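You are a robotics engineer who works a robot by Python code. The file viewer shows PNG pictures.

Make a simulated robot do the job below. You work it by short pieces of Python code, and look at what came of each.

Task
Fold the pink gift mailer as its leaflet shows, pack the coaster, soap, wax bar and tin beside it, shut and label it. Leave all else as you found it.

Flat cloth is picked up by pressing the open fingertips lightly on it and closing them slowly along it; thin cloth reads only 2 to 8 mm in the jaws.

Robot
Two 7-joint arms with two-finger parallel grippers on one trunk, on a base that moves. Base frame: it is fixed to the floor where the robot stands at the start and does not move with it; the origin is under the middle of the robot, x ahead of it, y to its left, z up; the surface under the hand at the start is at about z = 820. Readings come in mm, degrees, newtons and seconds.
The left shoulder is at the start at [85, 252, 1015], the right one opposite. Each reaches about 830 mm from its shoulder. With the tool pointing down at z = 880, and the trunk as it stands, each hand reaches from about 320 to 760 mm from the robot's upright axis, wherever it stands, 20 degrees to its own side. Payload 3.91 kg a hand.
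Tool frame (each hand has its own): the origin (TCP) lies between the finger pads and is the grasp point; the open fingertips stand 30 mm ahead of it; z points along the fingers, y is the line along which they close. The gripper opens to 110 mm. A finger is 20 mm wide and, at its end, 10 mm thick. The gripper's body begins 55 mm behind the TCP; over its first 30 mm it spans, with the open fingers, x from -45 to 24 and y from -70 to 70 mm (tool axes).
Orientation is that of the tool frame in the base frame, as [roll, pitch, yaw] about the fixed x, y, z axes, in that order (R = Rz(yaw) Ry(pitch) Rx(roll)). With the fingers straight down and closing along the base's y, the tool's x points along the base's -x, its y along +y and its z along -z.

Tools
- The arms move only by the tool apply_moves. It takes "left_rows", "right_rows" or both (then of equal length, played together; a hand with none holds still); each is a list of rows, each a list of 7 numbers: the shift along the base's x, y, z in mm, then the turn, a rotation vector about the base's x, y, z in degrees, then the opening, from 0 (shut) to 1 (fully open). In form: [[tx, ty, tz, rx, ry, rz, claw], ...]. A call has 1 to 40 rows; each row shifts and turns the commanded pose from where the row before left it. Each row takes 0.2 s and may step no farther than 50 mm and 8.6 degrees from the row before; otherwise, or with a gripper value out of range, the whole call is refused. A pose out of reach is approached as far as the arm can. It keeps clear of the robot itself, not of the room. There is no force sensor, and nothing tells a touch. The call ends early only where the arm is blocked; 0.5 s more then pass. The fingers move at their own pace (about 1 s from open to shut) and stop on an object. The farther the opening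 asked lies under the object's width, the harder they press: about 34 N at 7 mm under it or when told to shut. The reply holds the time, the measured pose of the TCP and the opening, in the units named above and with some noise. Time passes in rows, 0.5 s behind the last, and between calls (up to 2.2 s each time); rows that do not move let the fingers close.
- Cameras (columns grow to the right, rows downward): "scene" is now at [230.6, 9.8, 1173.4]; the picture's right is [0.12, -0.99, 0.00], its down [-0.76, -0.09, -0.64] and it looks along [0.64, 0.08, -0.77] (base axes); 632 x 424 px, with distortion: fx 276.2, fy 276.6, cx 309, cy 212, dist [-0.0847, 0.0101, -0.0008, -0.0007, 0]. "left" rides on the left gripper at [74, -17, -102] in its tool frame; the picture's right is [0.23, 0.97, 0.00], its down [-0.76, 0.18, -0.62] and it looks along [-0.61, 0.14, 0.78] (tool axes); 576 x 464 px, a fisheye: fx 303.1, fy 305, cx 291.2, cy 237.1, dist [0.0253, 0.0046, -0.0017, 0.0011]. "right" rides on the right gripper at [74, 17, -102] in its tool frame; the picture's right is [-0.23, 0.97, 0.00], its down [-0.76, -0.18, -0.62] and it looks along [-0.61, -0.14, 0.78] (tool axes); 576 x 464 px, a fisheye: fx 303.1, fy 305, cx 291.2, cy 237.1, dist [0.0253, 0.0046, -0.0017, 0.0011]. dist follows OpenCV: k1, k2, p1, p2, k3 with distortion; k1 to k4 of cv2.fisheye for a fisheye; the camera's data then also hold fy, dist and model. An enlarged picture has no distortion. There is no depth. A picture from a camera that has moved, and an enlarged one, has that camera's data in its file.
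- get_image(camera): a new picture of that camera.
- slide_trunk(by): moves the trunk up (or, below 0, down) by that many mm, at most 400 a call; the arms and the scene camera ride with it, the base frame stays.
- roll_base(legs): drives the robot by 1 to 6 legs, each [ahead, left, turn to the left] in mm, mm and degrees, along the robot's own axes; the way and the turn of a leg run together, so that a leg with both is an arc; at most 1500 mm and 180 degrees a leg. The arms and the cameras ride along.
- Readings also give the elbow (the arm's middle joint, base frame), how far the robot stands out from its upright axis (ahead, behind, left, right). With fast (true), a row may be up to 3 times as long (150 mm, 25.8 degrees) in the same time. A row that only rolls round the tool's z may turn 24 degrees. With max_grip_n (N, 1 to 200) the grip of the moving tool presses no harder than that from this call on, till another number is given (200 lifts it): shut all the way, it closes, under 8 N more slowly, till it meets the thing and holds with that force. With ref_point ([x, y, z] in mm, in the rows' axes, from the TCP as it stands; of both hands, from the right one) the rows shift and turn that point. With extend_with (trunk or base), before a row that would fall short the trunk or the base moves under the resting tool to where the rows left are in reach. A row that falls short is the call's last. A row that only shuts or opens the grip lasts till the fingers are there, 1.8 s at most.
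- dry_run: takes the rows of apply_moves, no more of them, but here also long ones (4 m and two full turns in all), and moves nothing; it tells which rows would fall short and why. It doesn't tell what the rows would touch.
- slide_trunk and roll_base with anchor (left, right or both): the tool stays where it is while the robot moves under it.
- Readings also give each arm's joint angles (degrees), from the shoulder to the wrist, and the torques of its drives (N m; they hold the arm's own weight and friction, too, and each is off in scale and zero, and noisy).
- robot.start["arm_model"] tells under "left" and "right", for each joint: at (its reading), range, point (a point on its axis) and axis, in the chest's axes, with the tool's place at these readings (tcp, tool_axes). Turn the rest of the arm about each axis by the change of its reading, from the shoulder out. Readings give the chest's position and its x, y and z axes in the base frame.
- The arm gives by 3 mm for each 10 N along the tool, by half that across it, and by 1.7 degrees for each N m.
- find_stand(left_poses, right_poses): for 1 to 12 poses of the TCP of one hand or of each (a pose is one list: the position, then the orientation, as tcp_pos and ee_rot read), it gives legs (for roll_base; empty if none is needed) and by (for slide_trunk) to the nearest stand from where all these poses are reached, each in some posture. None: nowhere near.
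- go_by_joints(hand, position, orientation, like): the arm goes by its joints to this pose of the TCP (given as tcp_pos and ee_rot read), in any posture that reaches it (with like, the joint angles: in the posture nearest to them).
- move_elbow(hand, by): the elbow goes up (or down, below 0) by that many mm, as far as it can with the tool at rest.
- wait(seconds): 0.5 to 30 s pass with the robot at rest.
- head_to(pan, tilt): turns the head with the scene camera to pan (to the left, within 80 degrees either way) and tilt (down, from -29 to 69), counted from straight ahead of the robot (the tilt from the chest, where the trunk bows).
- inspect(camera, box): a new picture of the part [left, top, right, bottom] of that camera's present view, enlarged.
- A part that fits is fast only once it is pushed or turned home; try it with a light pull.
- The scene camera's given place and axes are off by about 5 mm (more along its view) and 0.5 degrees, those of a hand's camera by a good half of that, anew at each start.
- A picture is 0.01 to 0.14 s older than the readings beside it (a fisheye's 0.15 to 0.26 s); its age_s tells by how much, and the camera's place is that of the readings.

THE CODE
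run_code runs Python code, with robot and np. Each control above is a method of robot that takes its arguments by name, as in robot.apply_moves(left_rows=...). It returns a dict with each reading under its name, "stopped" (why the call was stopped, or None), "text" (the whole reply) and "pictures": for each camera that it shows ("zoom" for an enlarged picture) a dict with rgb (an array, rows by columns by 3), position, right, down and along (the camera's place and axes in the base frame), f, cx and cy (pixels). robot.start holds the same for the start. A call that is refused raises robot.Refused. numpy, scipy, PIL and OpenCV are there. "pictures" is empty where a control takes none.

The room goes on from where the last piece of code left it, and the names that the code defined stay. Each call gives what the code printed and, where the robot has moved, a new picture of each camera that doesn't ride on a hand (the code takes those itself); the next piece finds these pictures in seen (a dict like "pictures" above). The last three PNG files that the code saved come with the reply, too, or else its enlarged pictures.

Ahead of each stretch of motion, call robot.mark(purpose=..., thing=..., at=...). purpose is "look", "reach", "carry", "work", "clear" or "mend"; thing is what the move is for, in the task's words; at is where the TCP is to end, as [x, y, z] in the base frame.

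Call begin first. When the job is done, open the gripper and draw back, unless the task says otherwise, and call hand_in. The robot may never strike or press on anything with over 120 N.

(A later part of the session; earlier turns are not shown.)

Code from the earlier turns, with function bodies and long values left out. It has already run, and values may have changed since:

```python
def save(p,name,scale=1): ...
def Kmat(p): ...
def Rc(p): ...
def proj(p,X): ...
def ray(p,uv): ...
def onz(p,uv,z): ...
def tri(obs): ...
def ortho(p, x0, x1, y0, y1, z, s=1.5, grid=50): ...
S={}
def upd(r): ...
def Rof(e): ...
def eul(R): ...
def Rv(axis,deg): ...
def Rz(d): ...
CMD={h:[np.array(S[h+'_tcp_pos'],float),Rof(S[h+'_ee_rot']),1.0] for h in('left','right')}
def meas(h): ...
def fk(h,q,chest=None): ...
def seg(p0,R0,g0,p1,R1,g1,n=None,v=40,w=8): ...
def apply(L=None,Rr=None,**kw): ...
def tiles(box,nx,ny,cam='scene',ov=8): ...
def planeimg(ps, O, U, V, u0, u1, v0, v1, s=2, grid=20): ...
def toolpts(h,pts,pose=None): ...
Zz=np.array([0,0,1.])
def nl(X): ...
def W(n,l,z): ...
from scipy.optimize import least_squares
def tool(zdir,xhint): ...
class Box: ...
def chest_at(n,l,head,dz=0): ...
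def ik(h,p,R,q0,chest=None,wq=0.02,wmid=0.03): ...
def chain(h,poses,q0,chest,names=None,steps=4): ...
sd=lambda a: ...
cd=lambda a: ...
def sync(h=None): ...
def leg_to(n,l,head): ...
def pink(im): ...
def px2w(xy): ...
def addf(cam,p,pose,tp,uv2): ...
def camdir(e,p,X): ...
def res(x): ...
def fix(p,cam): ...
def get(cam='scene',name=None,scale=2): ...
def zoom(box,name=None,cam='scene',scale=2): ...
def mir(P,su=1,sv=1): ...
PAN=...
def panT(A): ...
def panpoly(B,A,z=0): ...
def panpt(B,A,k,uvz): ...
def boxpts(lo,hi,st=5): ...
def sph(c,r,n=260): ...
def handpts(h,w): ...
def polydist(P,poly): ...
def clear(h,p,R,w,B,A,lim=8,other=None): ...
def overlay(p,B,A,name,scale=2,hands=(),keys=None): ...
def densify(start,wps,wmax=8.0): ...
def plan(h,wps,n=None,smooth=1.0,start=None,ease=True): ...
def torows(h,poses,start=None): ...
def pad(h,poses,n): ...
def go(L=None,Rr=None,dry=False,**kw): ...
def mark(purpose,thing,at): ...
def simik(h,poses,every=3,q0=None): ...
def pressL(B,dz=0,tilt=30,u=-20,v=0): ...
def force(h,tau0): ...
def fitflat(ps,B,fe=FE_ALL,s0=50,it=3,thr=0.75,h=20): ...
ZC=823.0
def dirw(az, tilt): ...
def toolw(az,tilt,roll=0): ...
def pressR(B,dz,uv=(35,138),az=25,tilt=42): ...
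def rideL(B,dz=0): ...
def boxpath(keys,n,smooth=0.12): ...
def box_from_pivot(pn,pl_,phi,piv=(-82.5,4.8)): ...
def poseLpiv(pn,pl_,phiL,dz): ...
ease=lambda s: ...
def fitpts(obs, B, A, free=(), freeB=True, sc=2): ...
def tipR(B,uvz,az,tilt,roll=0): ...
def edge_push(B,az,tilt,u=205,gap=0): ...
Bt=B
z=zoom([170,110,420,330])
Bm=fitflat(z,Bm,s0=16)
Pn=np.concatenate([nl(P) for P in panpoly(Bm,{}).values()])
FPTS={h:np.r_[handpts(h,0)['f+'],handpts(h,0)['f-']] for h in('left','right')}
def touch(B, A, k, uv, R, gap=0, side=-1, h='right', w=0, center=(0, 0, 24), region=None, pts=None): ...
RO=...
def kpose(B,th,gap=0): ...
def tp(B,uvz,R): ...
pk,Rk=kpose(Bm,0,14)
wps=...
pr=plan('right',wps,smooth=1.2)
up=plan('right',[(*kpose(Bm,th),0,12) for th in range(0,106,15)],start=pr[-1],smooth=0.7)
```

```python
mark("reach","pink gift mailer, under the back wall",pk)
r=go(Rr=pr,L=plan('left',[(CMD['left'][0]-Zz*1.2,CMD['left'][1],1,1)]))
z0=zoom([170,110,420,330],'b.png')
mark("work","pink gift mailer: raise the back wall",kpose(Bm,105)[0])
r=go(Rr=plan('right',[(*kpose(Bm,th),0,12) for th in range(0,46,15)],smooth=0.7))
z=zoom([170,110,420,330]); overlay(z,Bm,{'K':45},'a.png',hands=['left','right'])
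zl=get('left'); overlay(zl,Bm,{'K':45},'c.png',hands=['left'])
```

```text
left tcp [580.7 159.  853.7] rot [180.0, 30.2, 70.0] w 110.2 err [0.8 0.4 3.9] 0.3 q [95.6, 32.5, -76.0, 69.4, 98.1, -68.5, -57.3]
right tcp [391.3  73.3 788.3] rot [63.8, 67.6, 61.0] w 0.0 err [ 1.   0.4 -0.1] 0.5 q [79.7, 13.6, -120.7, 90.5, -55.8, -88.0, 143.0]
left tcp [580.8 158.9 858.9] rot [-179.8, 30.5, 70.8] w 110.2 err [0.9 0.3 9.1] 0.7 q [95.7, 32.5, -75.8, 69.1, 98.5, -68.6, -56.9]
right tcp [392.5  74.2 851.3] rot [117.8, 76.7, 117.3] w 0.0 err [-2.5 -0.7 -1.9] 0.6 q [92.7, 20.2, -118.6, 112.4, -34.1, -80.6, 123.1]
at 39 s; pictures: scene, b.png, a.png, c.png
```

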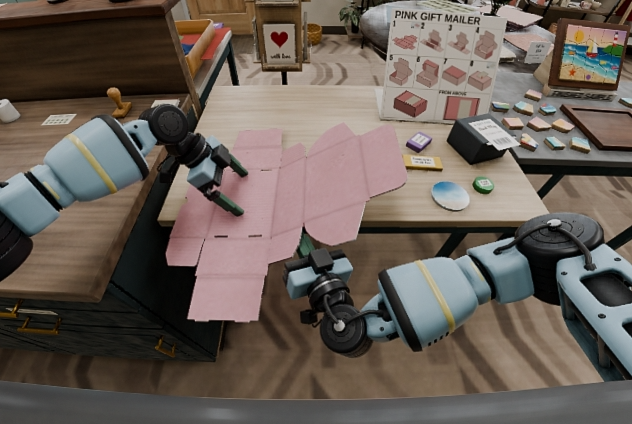

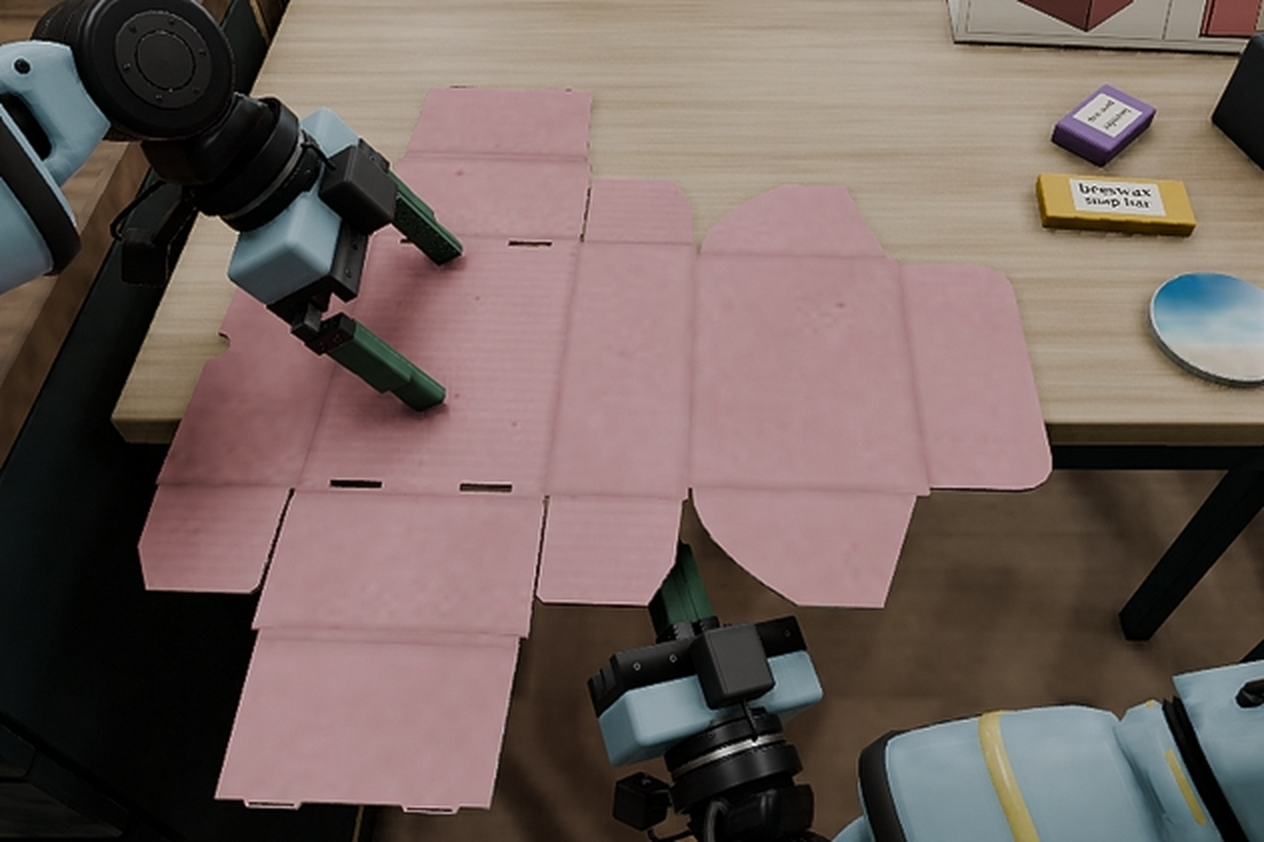

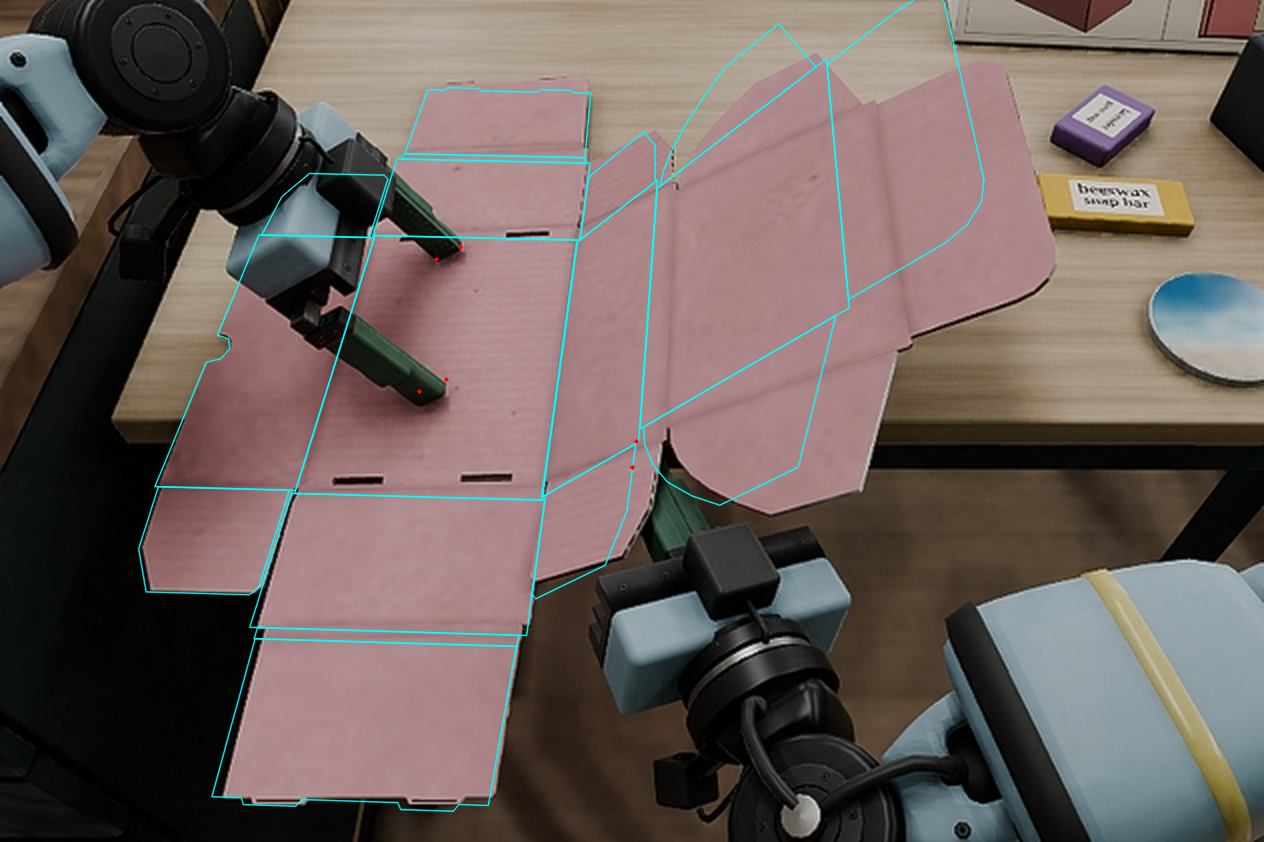

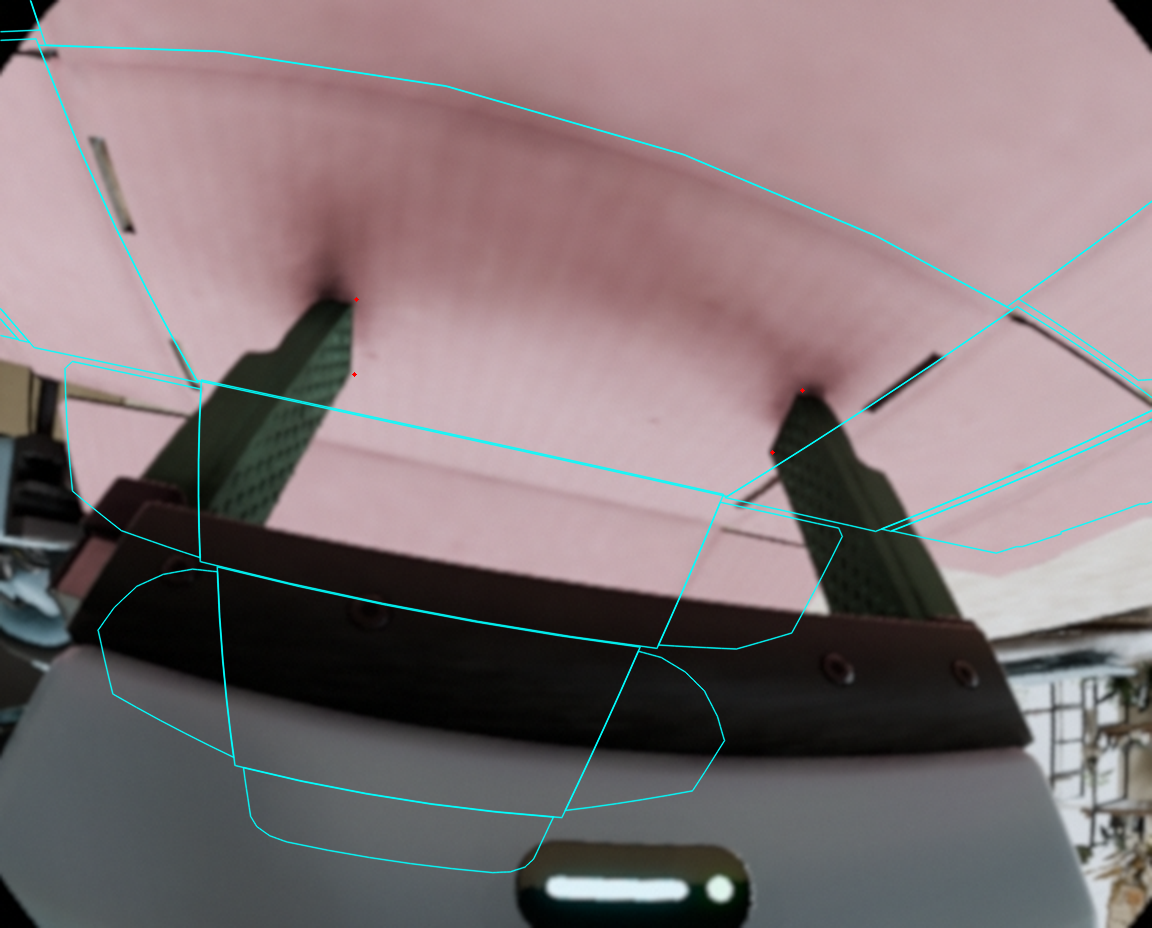

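```python
def Box6(n,l,phi,z=822.,pitch=0,roll=0):
    b=Box(n,l,phi,z); b.R=b.R@Rv([1,0,0],pitch or 1e-9)@Rv([0,1,0],roll or 1e-9); b.U,b.V=b.R[:,0],b.R[:,1]; b.pitch,b.roll=pitch,roll; return b
def fitpts(obs,B,A,free=(),freeB=3,sc=2,quiet=False):
    b0=np.array([B.n,B.l,B.phi,B.z,getattr(B,'pitch',0),getattr(B,'roll',0)],float); nb=int(freeB)
    def unpack(x):
        b=b0.copy(); b[:nb]=x[:nb]; Ax=dict(A); Ax.update(zip(free,map(float,x[nb:]))); return Box6(*b),Ax
    def f(x):
        Bx,Ax=unpack(x); T=panT(Ax); out=[]
        for p,k,uv,px in obs:
            X=Bx.p(T[k][0]@np.array([*uv,0.][:3],float)+T[k][1]); d=ray(p,(np.array(px)+0.5)/sc-0.5)[0]; c=X-p['position']; out+=list(c-d*(c@d))
        return np.r_[out,0.002*(x-x0)]
    x0=np.r_[b0[:nb],[A.get(k,0) for k in free]]
    o=least_squares(f,x0,loss='soft_l1'); Bx,Ax=unpack(o.x)
    print(Bx,'pitch %.1f roll %.1f'%(Bx.pitch,Bx.roll),{k:round(float(v),1) for k,v in Ax.items()},'res',np.linalg.norm(f(o.x)[:3*len(obs)].reshape(-1,3),axis=1).round(1)); return Bx,Ax
Bx,Ax=fitpts([(z,'base',(102,-70),(294,488)),(z,'base',(96.8,-50.5),(334,481)),(z,'base',(96.8,50.5),(511,477)),(z,'base',(-96.8,50.5),(549,234)),(z,'base',(-266,63.5),(587,81)),(z,'base',(-266,-63.5),(427,88)),(z,'base',(266,63.5),(495,797)),(z,'base',(266,-63.5),(223,796)),
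 (z,'K',(93,149),(668,429)),(z,'K',(165,130),(623,556)),(z,'K',(-93,149),(677,186)),(z,'lid',(162.5,251),(861,490)),(z,'lid',(93,283),(912,347)),(z,'lid',(-162.5,251),(818,53))],Bm,{'K':35},free=['K','lid'],freeB=6)
print(S['left_joint torques'],S['right_joint torques'])
```

```text
Box(453.8,347.9,91.29,828.2) pitch 4.0 roll -0.1 {'K': 29.4, 'lid': -3.1} res [2.  0.3 0.9 0.2 1.2 0.6 1.1 1.7 1.7 3.1 1.3 0.3 0.7 0.3]
[10.51, -0.21, 1.61, 1.55, -0.85, -0.19, -0.25] [18.48, -1.87, 9.78, 3.41, -2.05, -0.58, -0.22]
at 39 s; pictures: none, as the robot has not moved
```

```python
Bm=Box(453.5,348.5,91.4)
r=go(Rr=plan('right',[(*kpose(Bm,th),0,12) for th in(60,75,90,100,112)],smooth=0.7),L=plan('left',[(CMD['left'][0]-Zz*2.5,CMD['left'][1],1,1)]))
z1=zoom([170,60,420,330]); overlay(z1,Bm,{'K':112},'a.png',hands=['left','right'])
print(S['left_joint torques'],S['right_joint torques'])
```

```text
left tcp [581.6 159.5 853.5] rot [-180.0, 30.3, 70.2] w 110.2 err [1.7 0.9 6.2] 0.3 q [95.7, 32.5, -76.0, 69.1, 98.1, -68.6, -57.3]
right tcp [428.  122.2 890.8] rot [-179.6, 61.8, -172.8] w 0.0 err [ 0.7 -2.2 -0.4] 0.4 q [109.3, 13.4, -113.2, 114.1, 6.5, -68.5, 101.0]
[12.32, -0.15, 2.5, 2.17, -0.51, 0.15, 0.05] [17.83, -2.08, 9.36, 2.35, -1.38, 0.42, -0.26]
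at 41 s; pictures: scene, a.png
```

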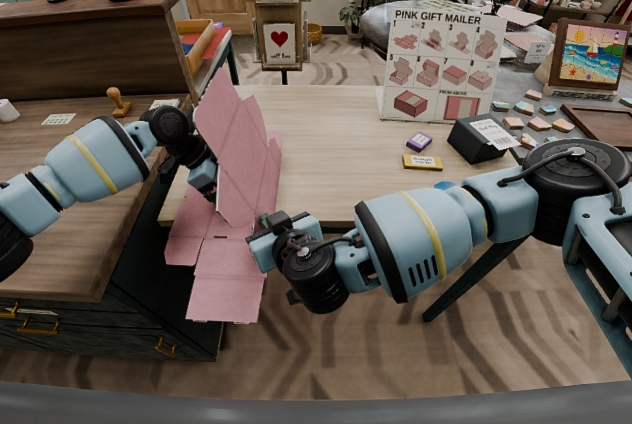

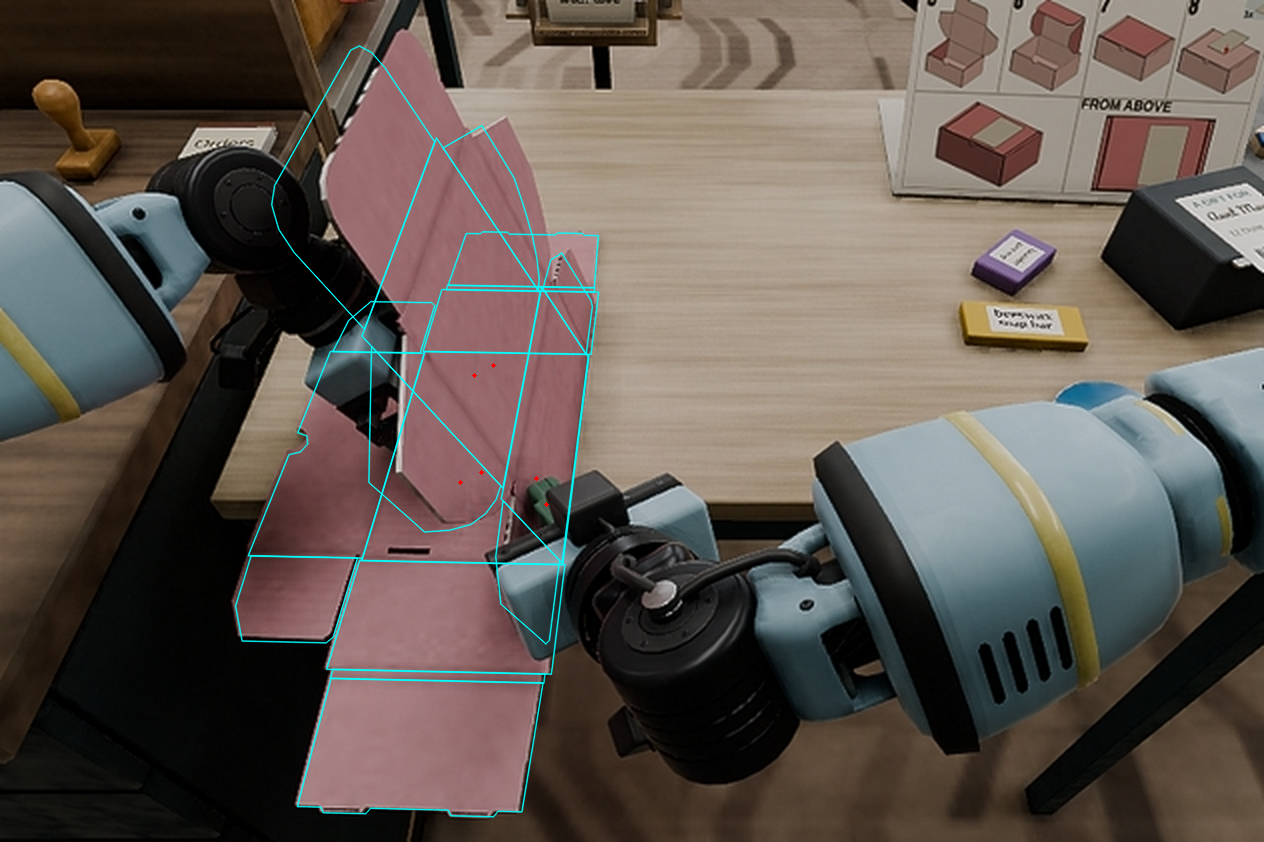

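```python
Bx,Ax=fitpts([(z1,'base',(102,-70),(358,556)),(z1,'base',(266,-63.5),(298,804)),(z1,'base',(-266,63.5),(599,235)),(z1,'K',(93,149),(514,484)),(z1,'lid',(162.5,206),(400,470)),(z1,'lid',(-162.5,251),(475,132))],Bm,{'K':105},free=['K','lid'],freeB=3)
mark("clear","pink gift mailer, back wall",kpose(Bm,70)[0])
r=go(Rr=plan('right',[(*kpose(Bm,th),0,12) for th in(100,85,70)],smooth=0.7))
z1=zoom([170,60,420,330]); overlay(z1,Bm,{'K':75},'a.png',hands=['left','right'])
print(S['left_joint torques'],S['right_joint torques'])
```

```text
Box(454.6,348.6,91.70,822.0) pitch 0.0 roll 0.0 {'K': 105.8, 'lid': 15.9} res [ 1.3  1.7  0.5  0.5 34.   1.1]
left tcp [581.6 159.6 853.5] rot [179.9, 30.3, 70.2] w 110.2 err [1.7 1.  6.2] 0.3 q [95.5, 32.4, -76.0, 68.9, 98.1, -68.5, -57.5]
right tcp [405.2  86.7 876.3] rot [152.4, 74.1, 154.4] w 0.0 err [ 0.1 -0.9 -0.1] 0.3 q [99.5, 19.4, -115.9, 116.3, -19.2, -75.9, 114.5]
[11.73, -0.54, 2.83, 1.32, -0.46, 0.08, -0.07] [15.91, -0.04, 7.0, 3.26, -1.11, -0.05, -0.21]
at 42 s; pictures: scene, a.png
```

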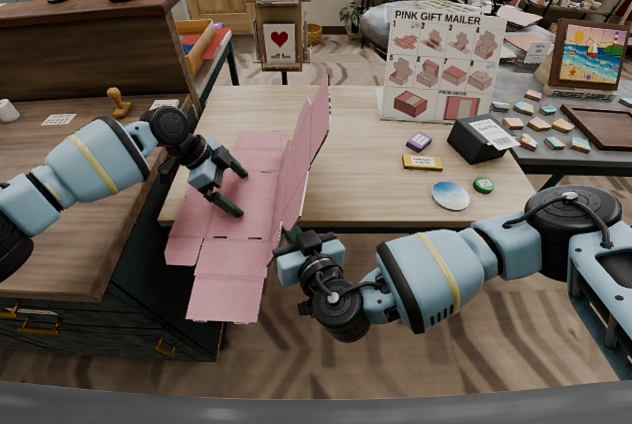

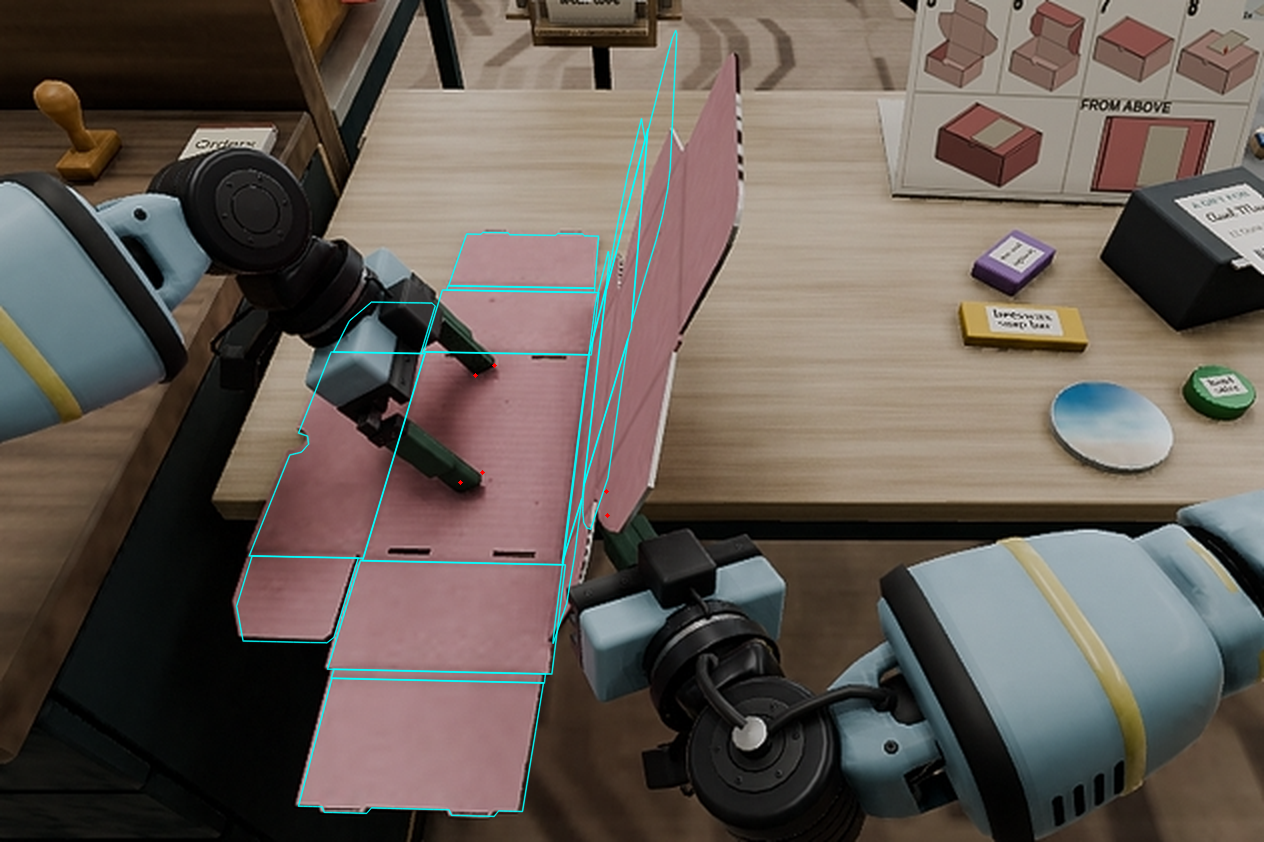

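```python
Bm=Box(454.4,348.6,91.7)
Bx,Ax=fitpts([(z1,'K',(93,149),(595,503)),(z1,'K',(165,76),(553,640)),(z1,'lid',(162.5,206),(651,488)),(z1,'lid',(162.5,251),(672,352)),(z1,'lid',(-162.5,251),(673,130))],Bm,{'K':67},free=['K','lid'],freeB=0)
zoom([265,205,325,275],'a.png')
overlay(get('right'),Bm,Ax,'b.png',hands=['right'])
zoom([220,110,380,270],'c.png',cam='right')
print(clear('right',*meas('right'),0,Bm,Ax))
```

```text
Box(454.4,348.6,91.70,822.0) pitch 0.0 roll 0.0 {'K': 69.1, 'lid': -2.8} res [ 9.6  1.4 29.  64.9  1.1]
{'f+:K': 0.2, 'f+:eKR': 4.0, 'body:dR': 5.3}
at 42 s; pictures: a.png, b.png, c.png
```

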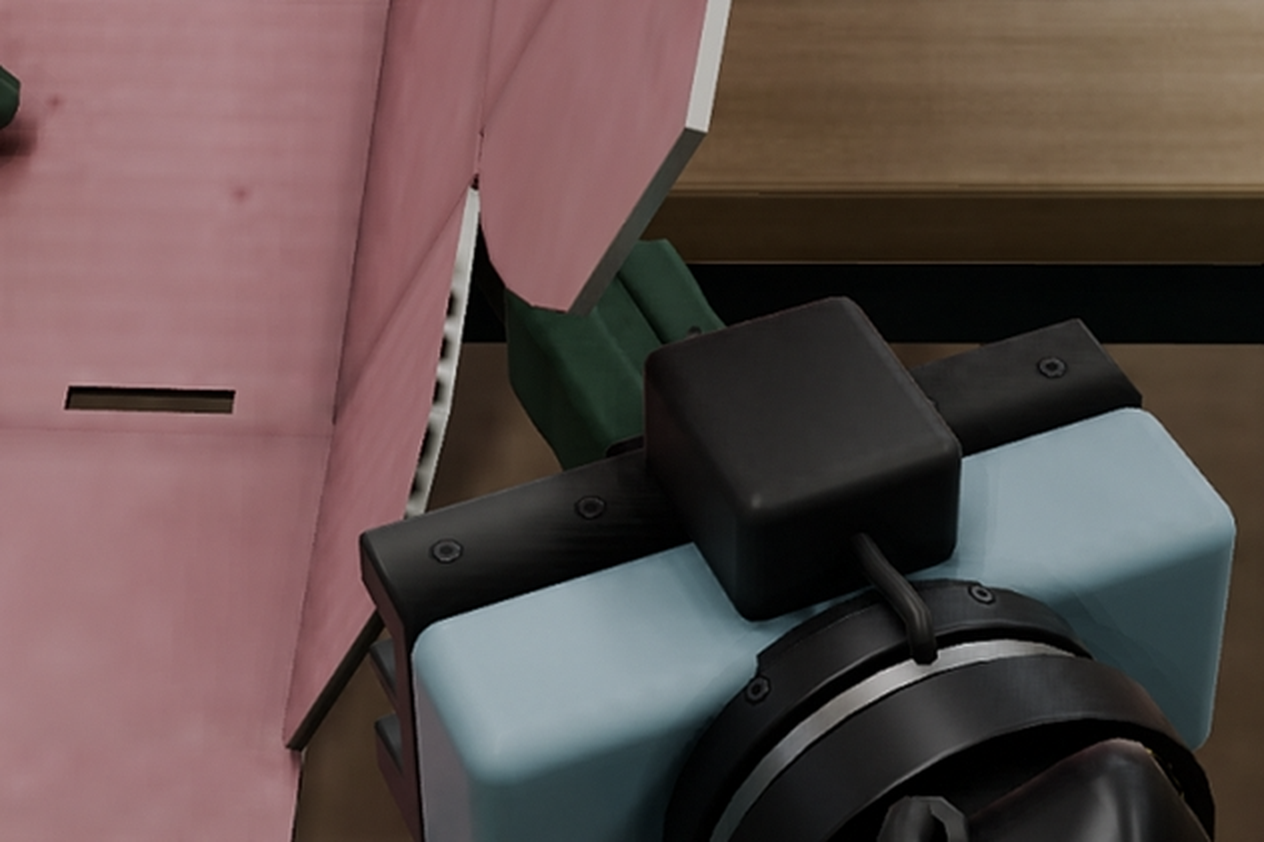

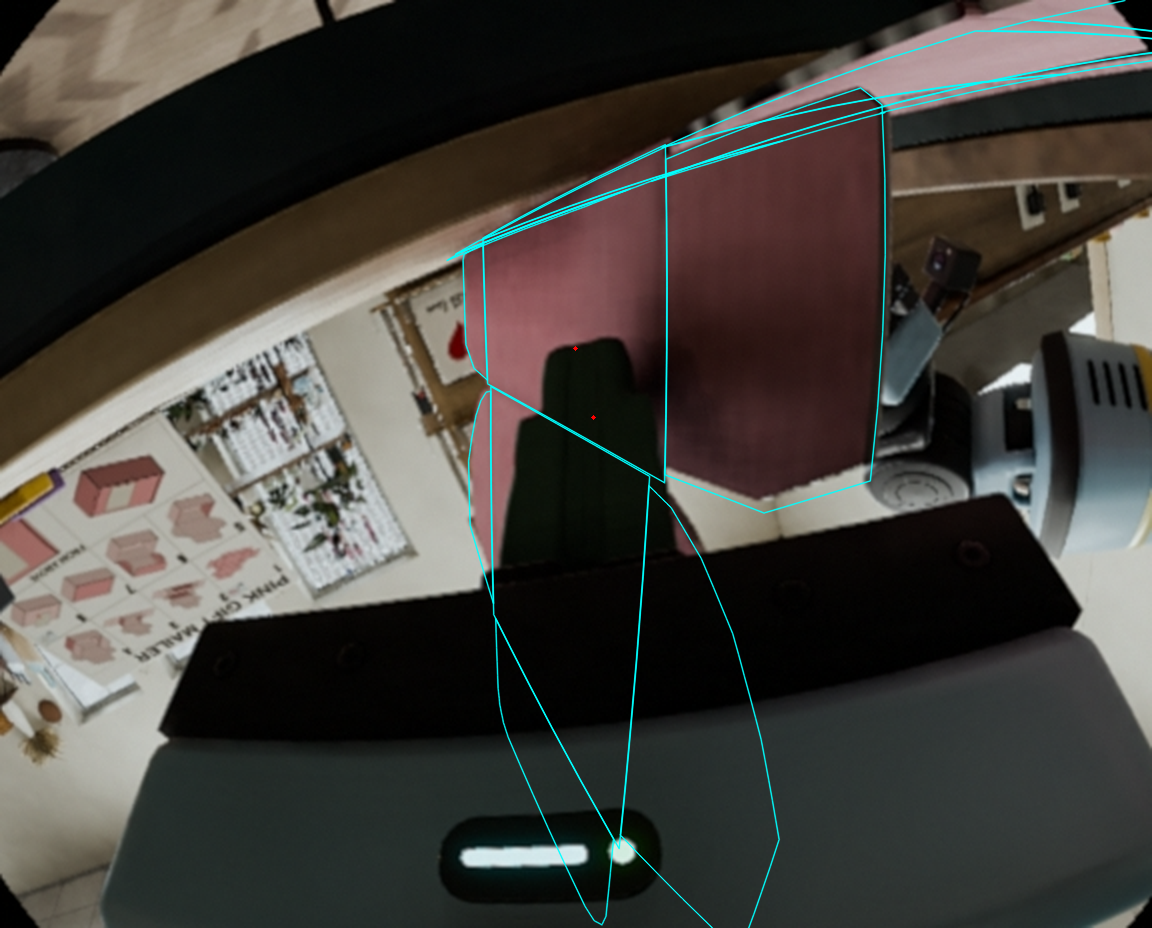

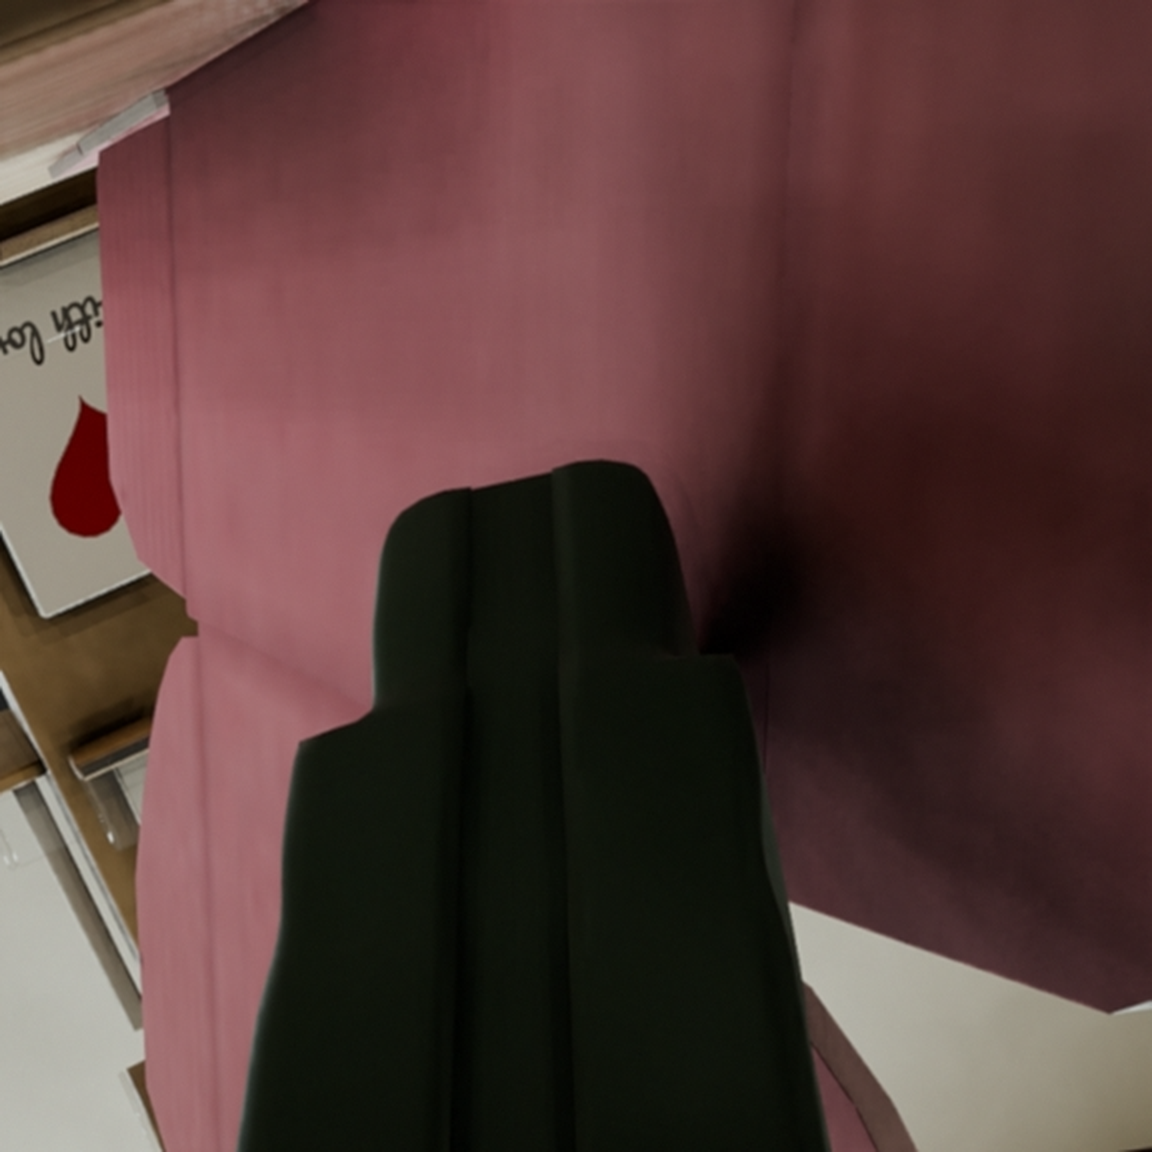

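```python
mark("look","pink gift mailer, spring-back of the back wall",kpose(Bm,42)[0])
r=go(Rr=plan('right',[(*kpose(Bm,th),0,12) for th in(55,42)],smooth=0.7))
z1=zoom([170,60,420,330]); overlay(z1,Bm,{'K':55,'lid':-2},'a.png',hands=['left','right'])
zoom([220,110,380,270],'c.png',cam='right')
```

```text
left tcp [581.6 159.5 853.5] rot [-180.0, 30.3, 70.2] w 110.2 err [1.7 0.9 6.2] 0.3 q [95.5, 32.4, -76.0, 69.0, 98.1, -68.5, -57.5]
right tcp [394.7  71.6 848.9] rot [111.4, 76.9, 110.8] w 0.0 err [-0.4 -0.3 -1.1] 0.3 q [91.3, 20.5, -117.7, 110.9, -36.4, -79.9, 123.8]
at 44 s; pictures: scene, a.png, c.png
```

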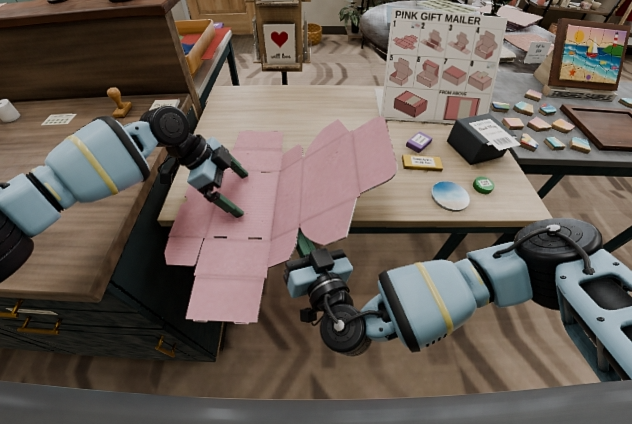

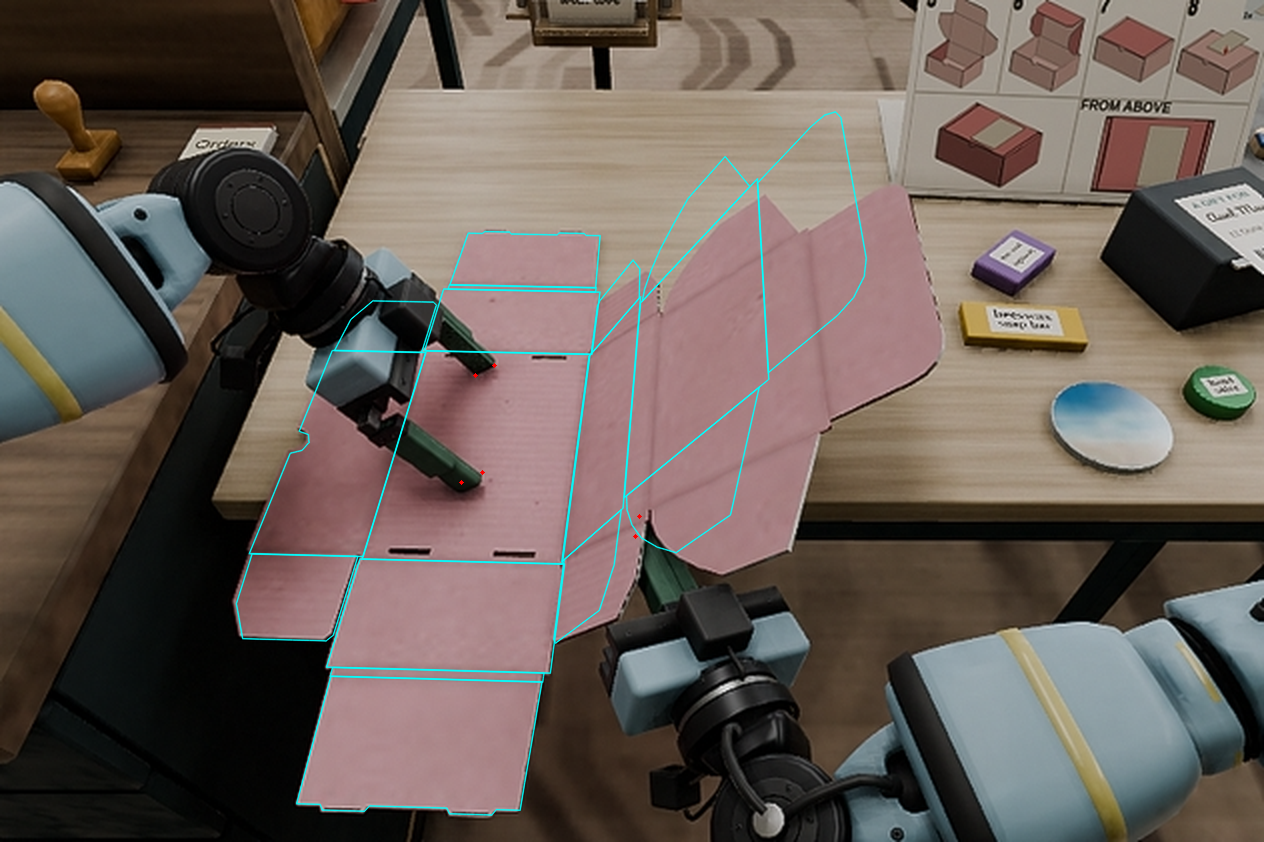

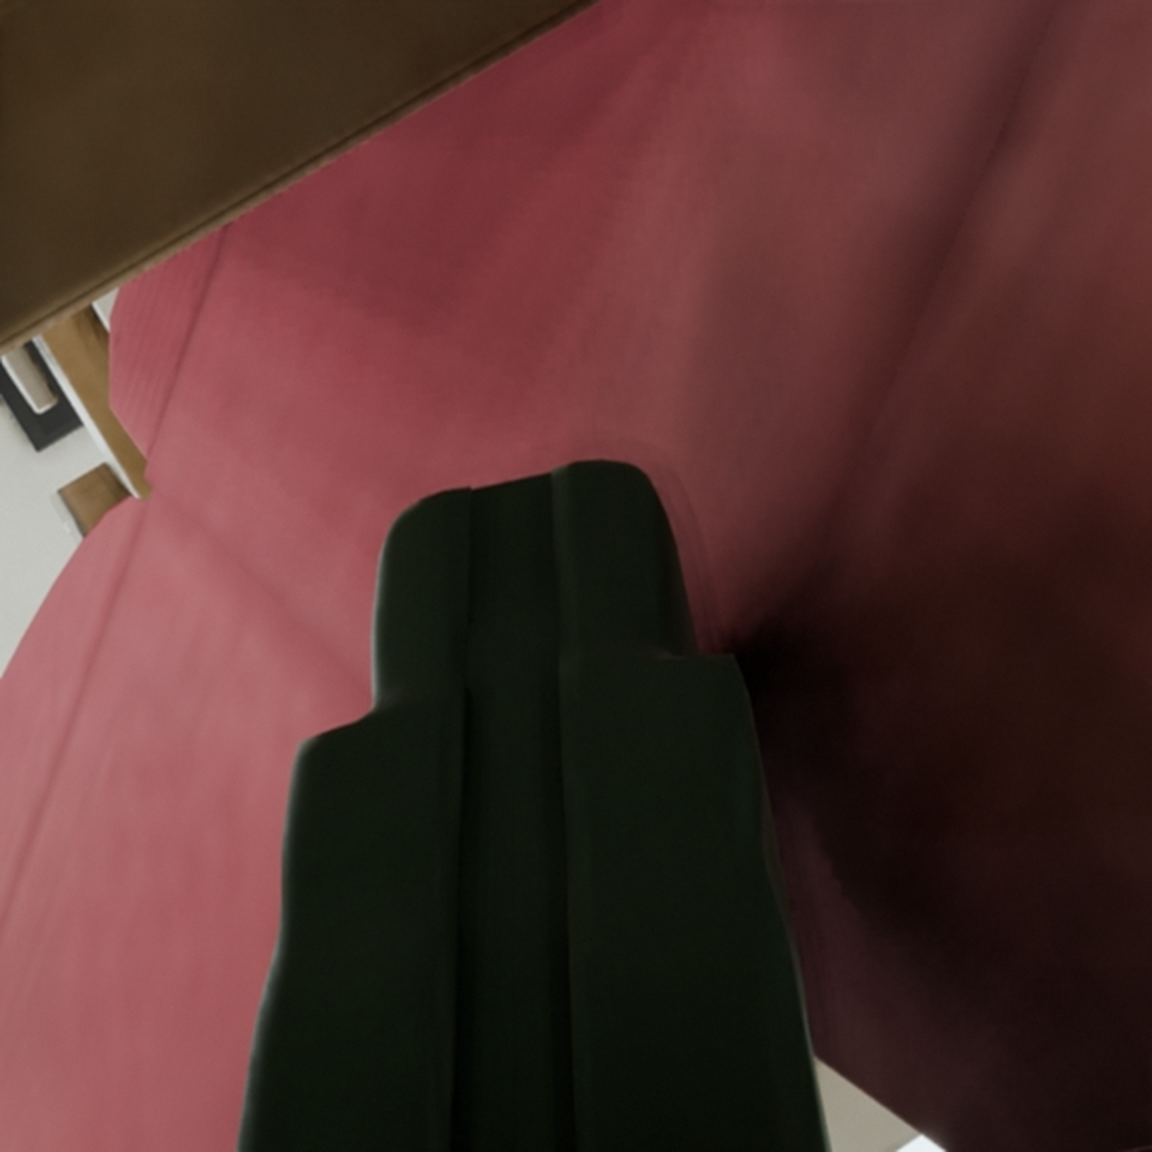

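```python
def kobs(z,pts): return [(z,k,uv,px) for k,uv,px in pts]
Bx,Ax=fitpts(kobs(z1,[('K',(93,149),(650,512)),('K',(165,130),(618,619)),('K',(-93,149),(660,312)),('lid',(162.5,251),(791,550)),('lid',(93,283),(830,429)),('lid',(-162.5,251),(765,195))]),Bm,{'K':40},free=['K','lid'],freeB=0)
r=go(Rr=plan('right',[(*kpose(Bm,th),0,12) for th in(30,18)],smooth=0.7))
z1=zoom([170,60,420,330]); overlay(z1,Bm,{'K':30,'lid':-3},'a.png',hands=['left','right'])
zoom([220,110,380,270],'c.png',cam='right')
```

```text
Box(454.4,348.6,91.70,822.0) pitch 0.0 roll 0.0 {'K': 40.7, 'lid': -2.3} res [1.9 0.7 2.9 0.4 1.3 1. ]
left tcp [581.6 159.5 853.5] rot [-180.0, 30.3, 70.2] w 110.2 err [1.7 0.9 6.2] 0.3 q [95.7, 32.5, -76.0, 69.1, 98.1, -68.5, -57.3]
right tcp [391.7  67.6 823. ] rot [77.8, 72.8, 75.6] w 0.0 err [ 0.5 -0.4  0.4] 0.3 q [85.2, 18.2, -119.1, 102.3, -48.4, -84.4, 133.5]
at 45 s; pictures: scene, a.png, c.png
```

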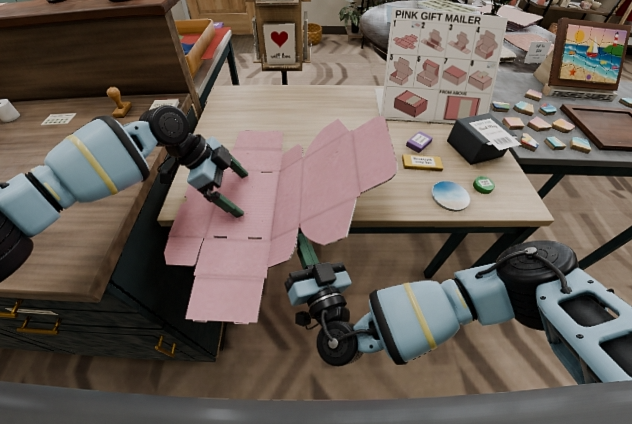

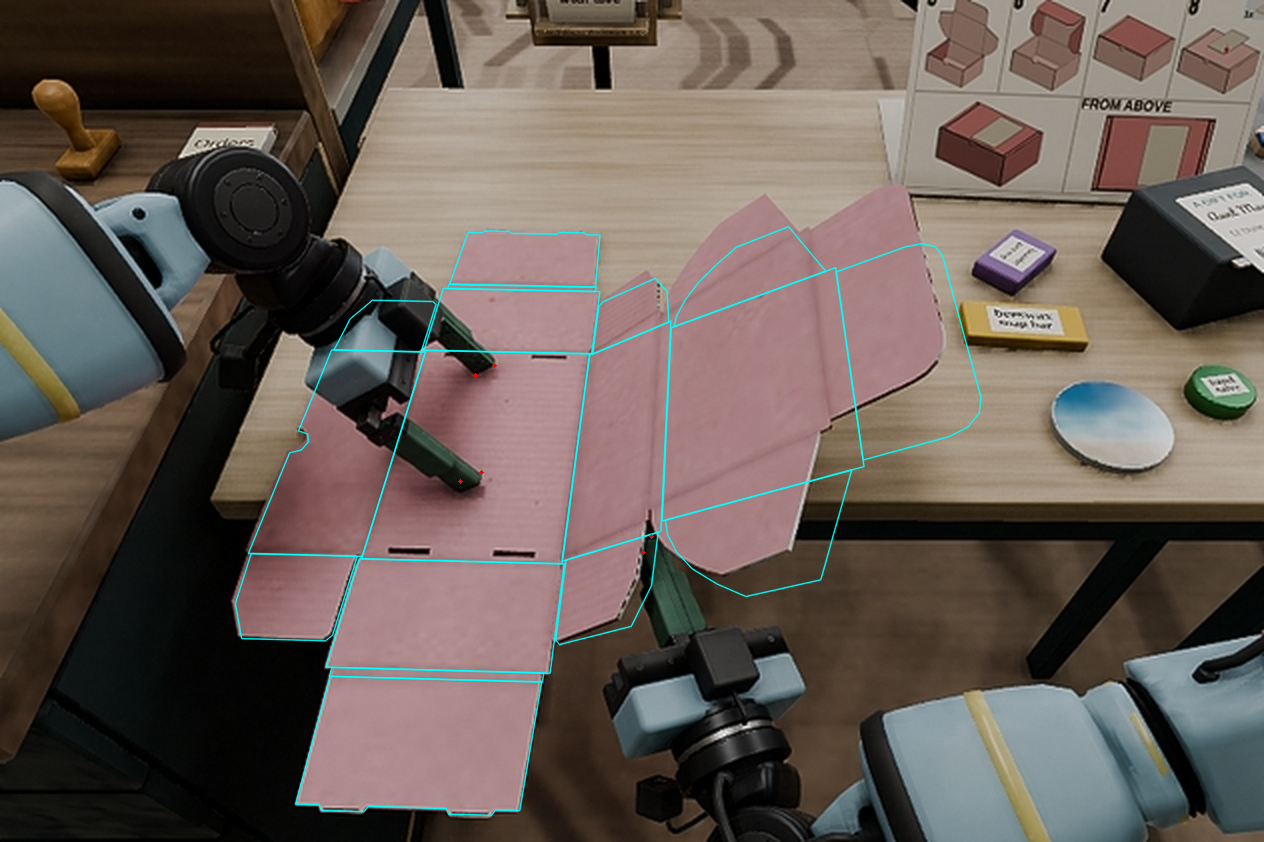

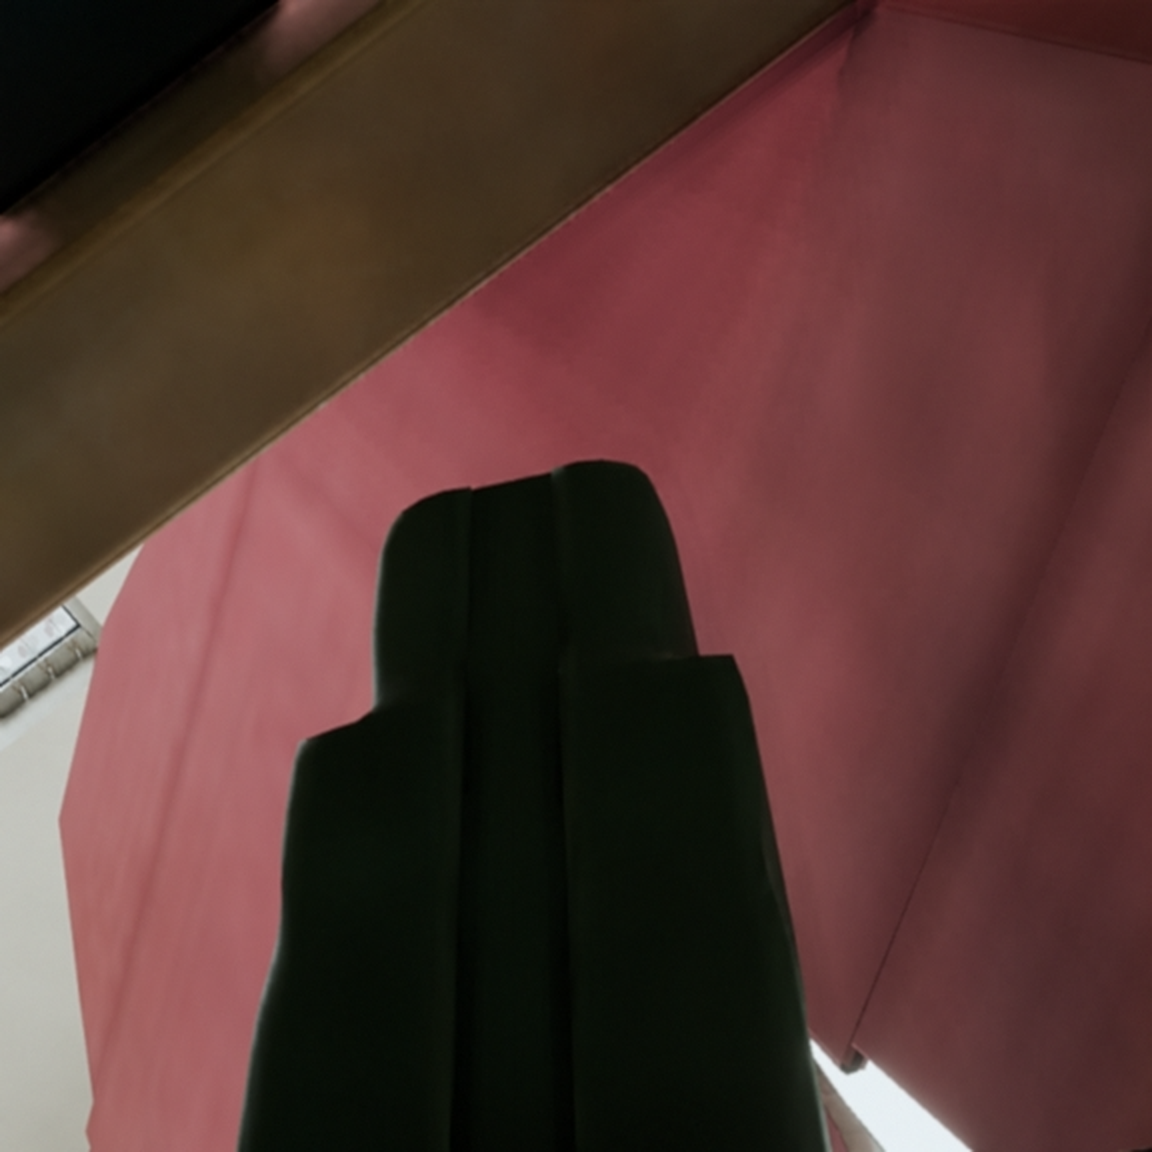

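```python
A={'K':40.7,'lid':-2.3}
B2=Box(444,250,0)
M=B2.R@Bm.R.T; Pw=np.linalg.solve((np.eye(3)-M)[:2,:2],(B2.O-M@Bm.O)[:2]); Pb=Bm.inv([*Pw,822])[:2]; Pn_=nl([*Pw,0])[0]; print(Pb,Pn_)
def pin(X,R,dz,w=0,y=0):
    # lowest fingertip edge over X, dz above the card
    s=1 if R[2,0]<0 else -1
    c=np.array([X[0],X[1],ZC+dz]); return c-R@np.array([10*s,y,30]),R
RLp=toolw(-80,28)
def edge_pull(B,az,tilt,u=197,gap=0):
    p,R=tipR(B,(u,-80,-15),az,tilt); Q=B.inv(p+FPTS['right']@R.T); Q=Q[np.abs(Q[:,2]+1)<2.5]
    return p+B.V*(-65.8-gap-Q[:,1].max()),R
pl=plan('left',[(CMD['left'][0]+Zz*22,CMD['left'][1],0.8,15),(*pin(Pw,RLp,16),0,35),(*pin(Pw,RLp,-2.5),0,8)])
pA,RA=edge_pull(Bm,48,17,gap=9)
pr=plan('right',[(*tp(Bm,(180,135,12),toolw(22,80,12)),0,45),(*tp(Bm,(205,90,40),toolw(30,55,5)),0,45),(*tp(Bm,(200,-30,40),toolw(44,25)),0,45),(pA+Zz*40,RA,0,45),(pA,RA,0,22)],smooth=1.0)
n=22; Rp=[]; Bs=[]
for i in range(1,n+1):
    s=(i/n); s=0.5*s+0.5*ease(s); B=box_from_pivot(Pn_[0],Pn_[1],Bm.phi*(1-s),Pb); Bs.append(B)
    Rp.append((*edge_pull(B,48+22*s,17+8*s,gap=max(0,9-4.5*i)),0))
Lh=('left',*pl[-1][:2],0)
print([clear('right',p,R,0,Bm,A,lim=8,other=Lh) for p,R,g in pr])
print([{k:v for k,v in clear('right',p,R,0,B,A,lim=8,other=Lh).items() if k[0]!='f' or 'table' in k} for (p,R,g),B in zip(Rp,Bs)][::3])
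print([{k:v for k,v in clear('left',*pl[-1][:2],0,B,A,lim=15).items() if k[0]!='f'} for B in Bs][::3])
print(max(np.concatenate([nl(P) for P in panpoly(B,A).values()])[:,1].max() for B in Bs))
t=go(L=pl,Rr=pr+Rp,dry=True); q=simik('right',pr+Rp,every=4); q=simik('left',pl,every=20)
```

```text
[-44.25204266  53.05851861] [497.1 294.3   0. ]
[{}, {}, {}, {}, {}, {}, {}, {}, {}, {}, {}, {}, {}, {}, {}, {'f-:iR': 6.6}]
[{}, {}, {}, {}, {}, {}, {}, {}]
[{}, {}, {}, {}, {}, {}, {}, {}]
544.7
38 rows: every row is in reach
0 [  79.   22. -112.  105.  -51.  -80.  126.] err 0.0 0.0 elbow [ 168. -134.  942.] wrist [144. 148. 818.]
4 [ 68.  25. -95. 130. -26. -81.  85.] err 0.0 0.0 elbow [ 125. -151.  906.] wrist [ 77. 152. 931.]
8 [ 78.   8. -82. 122.  19. -91.  63.] err 0.0 0.0 elbow [184. -56. 939.] wrist [ 133.  235. 1026.]
12 [ 95. -15. -86.  83.  54. -84.  48.] err 0.0 0.0 elbow [ 213.   75. 1029.] wrist [ 211.  383. 1054.]
16 [ 94. -15. -92.  81.  56. -79.  48.] err 0.0 0.0 elbow [ 212.   76. 1026.] wrist [ 211.  384. 1017.]
20 [ 96.  -2. -95. 101.  55. -79.  53.] err 0.0 0.0 elbow [ 230.    4. 1025.] wrist [ 186.  310. 1016.]
24 [ 97.  15. -97. 118.  53. -75.  50.] err 0.0 0.0 elbow [ 229.  -96. 1032.] wrist [ 180.  209. 1014.]
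28 [ 96.  35. -95. 125.  56. -67.  33.] err 0.0 0.0 elbow [ 191. -204. 1043.] wrist [ 211.  102. 1011.]
32 [ 94.  47. -89. 119.  67. -60.   7.] err 0.0 0.0 elbow [ 149. -262. 1052.] wrist [ 268.   20. 1009.]
36 [ 92.  49. -83. 107.  77. -59. -13.] err 0.0 0.0 elbow [ 139. -271. 1050.] wrist [ 325.  -28. 1007.]
37 [ 92.  49. -82. 105.  79. -60. -17.] err 0.0 0.0 elbow [ 140. -270. 1048.] wrist [ 335.  -34. 1006.]
0 [ 95.  32. -75.  69.  97. -69. -57.] err 0.0 0.0 elbow [ 202.  619. 1044.] wrist [ 468.  466. 1016.]
9 [ 96.  21. -74.  62.  89. -68. -45.] err 0.0 0.0 elbow [ 225.  559. 1039.] wrist [ 481.  387. 1019.]
at 45 s; pictures: scene
```

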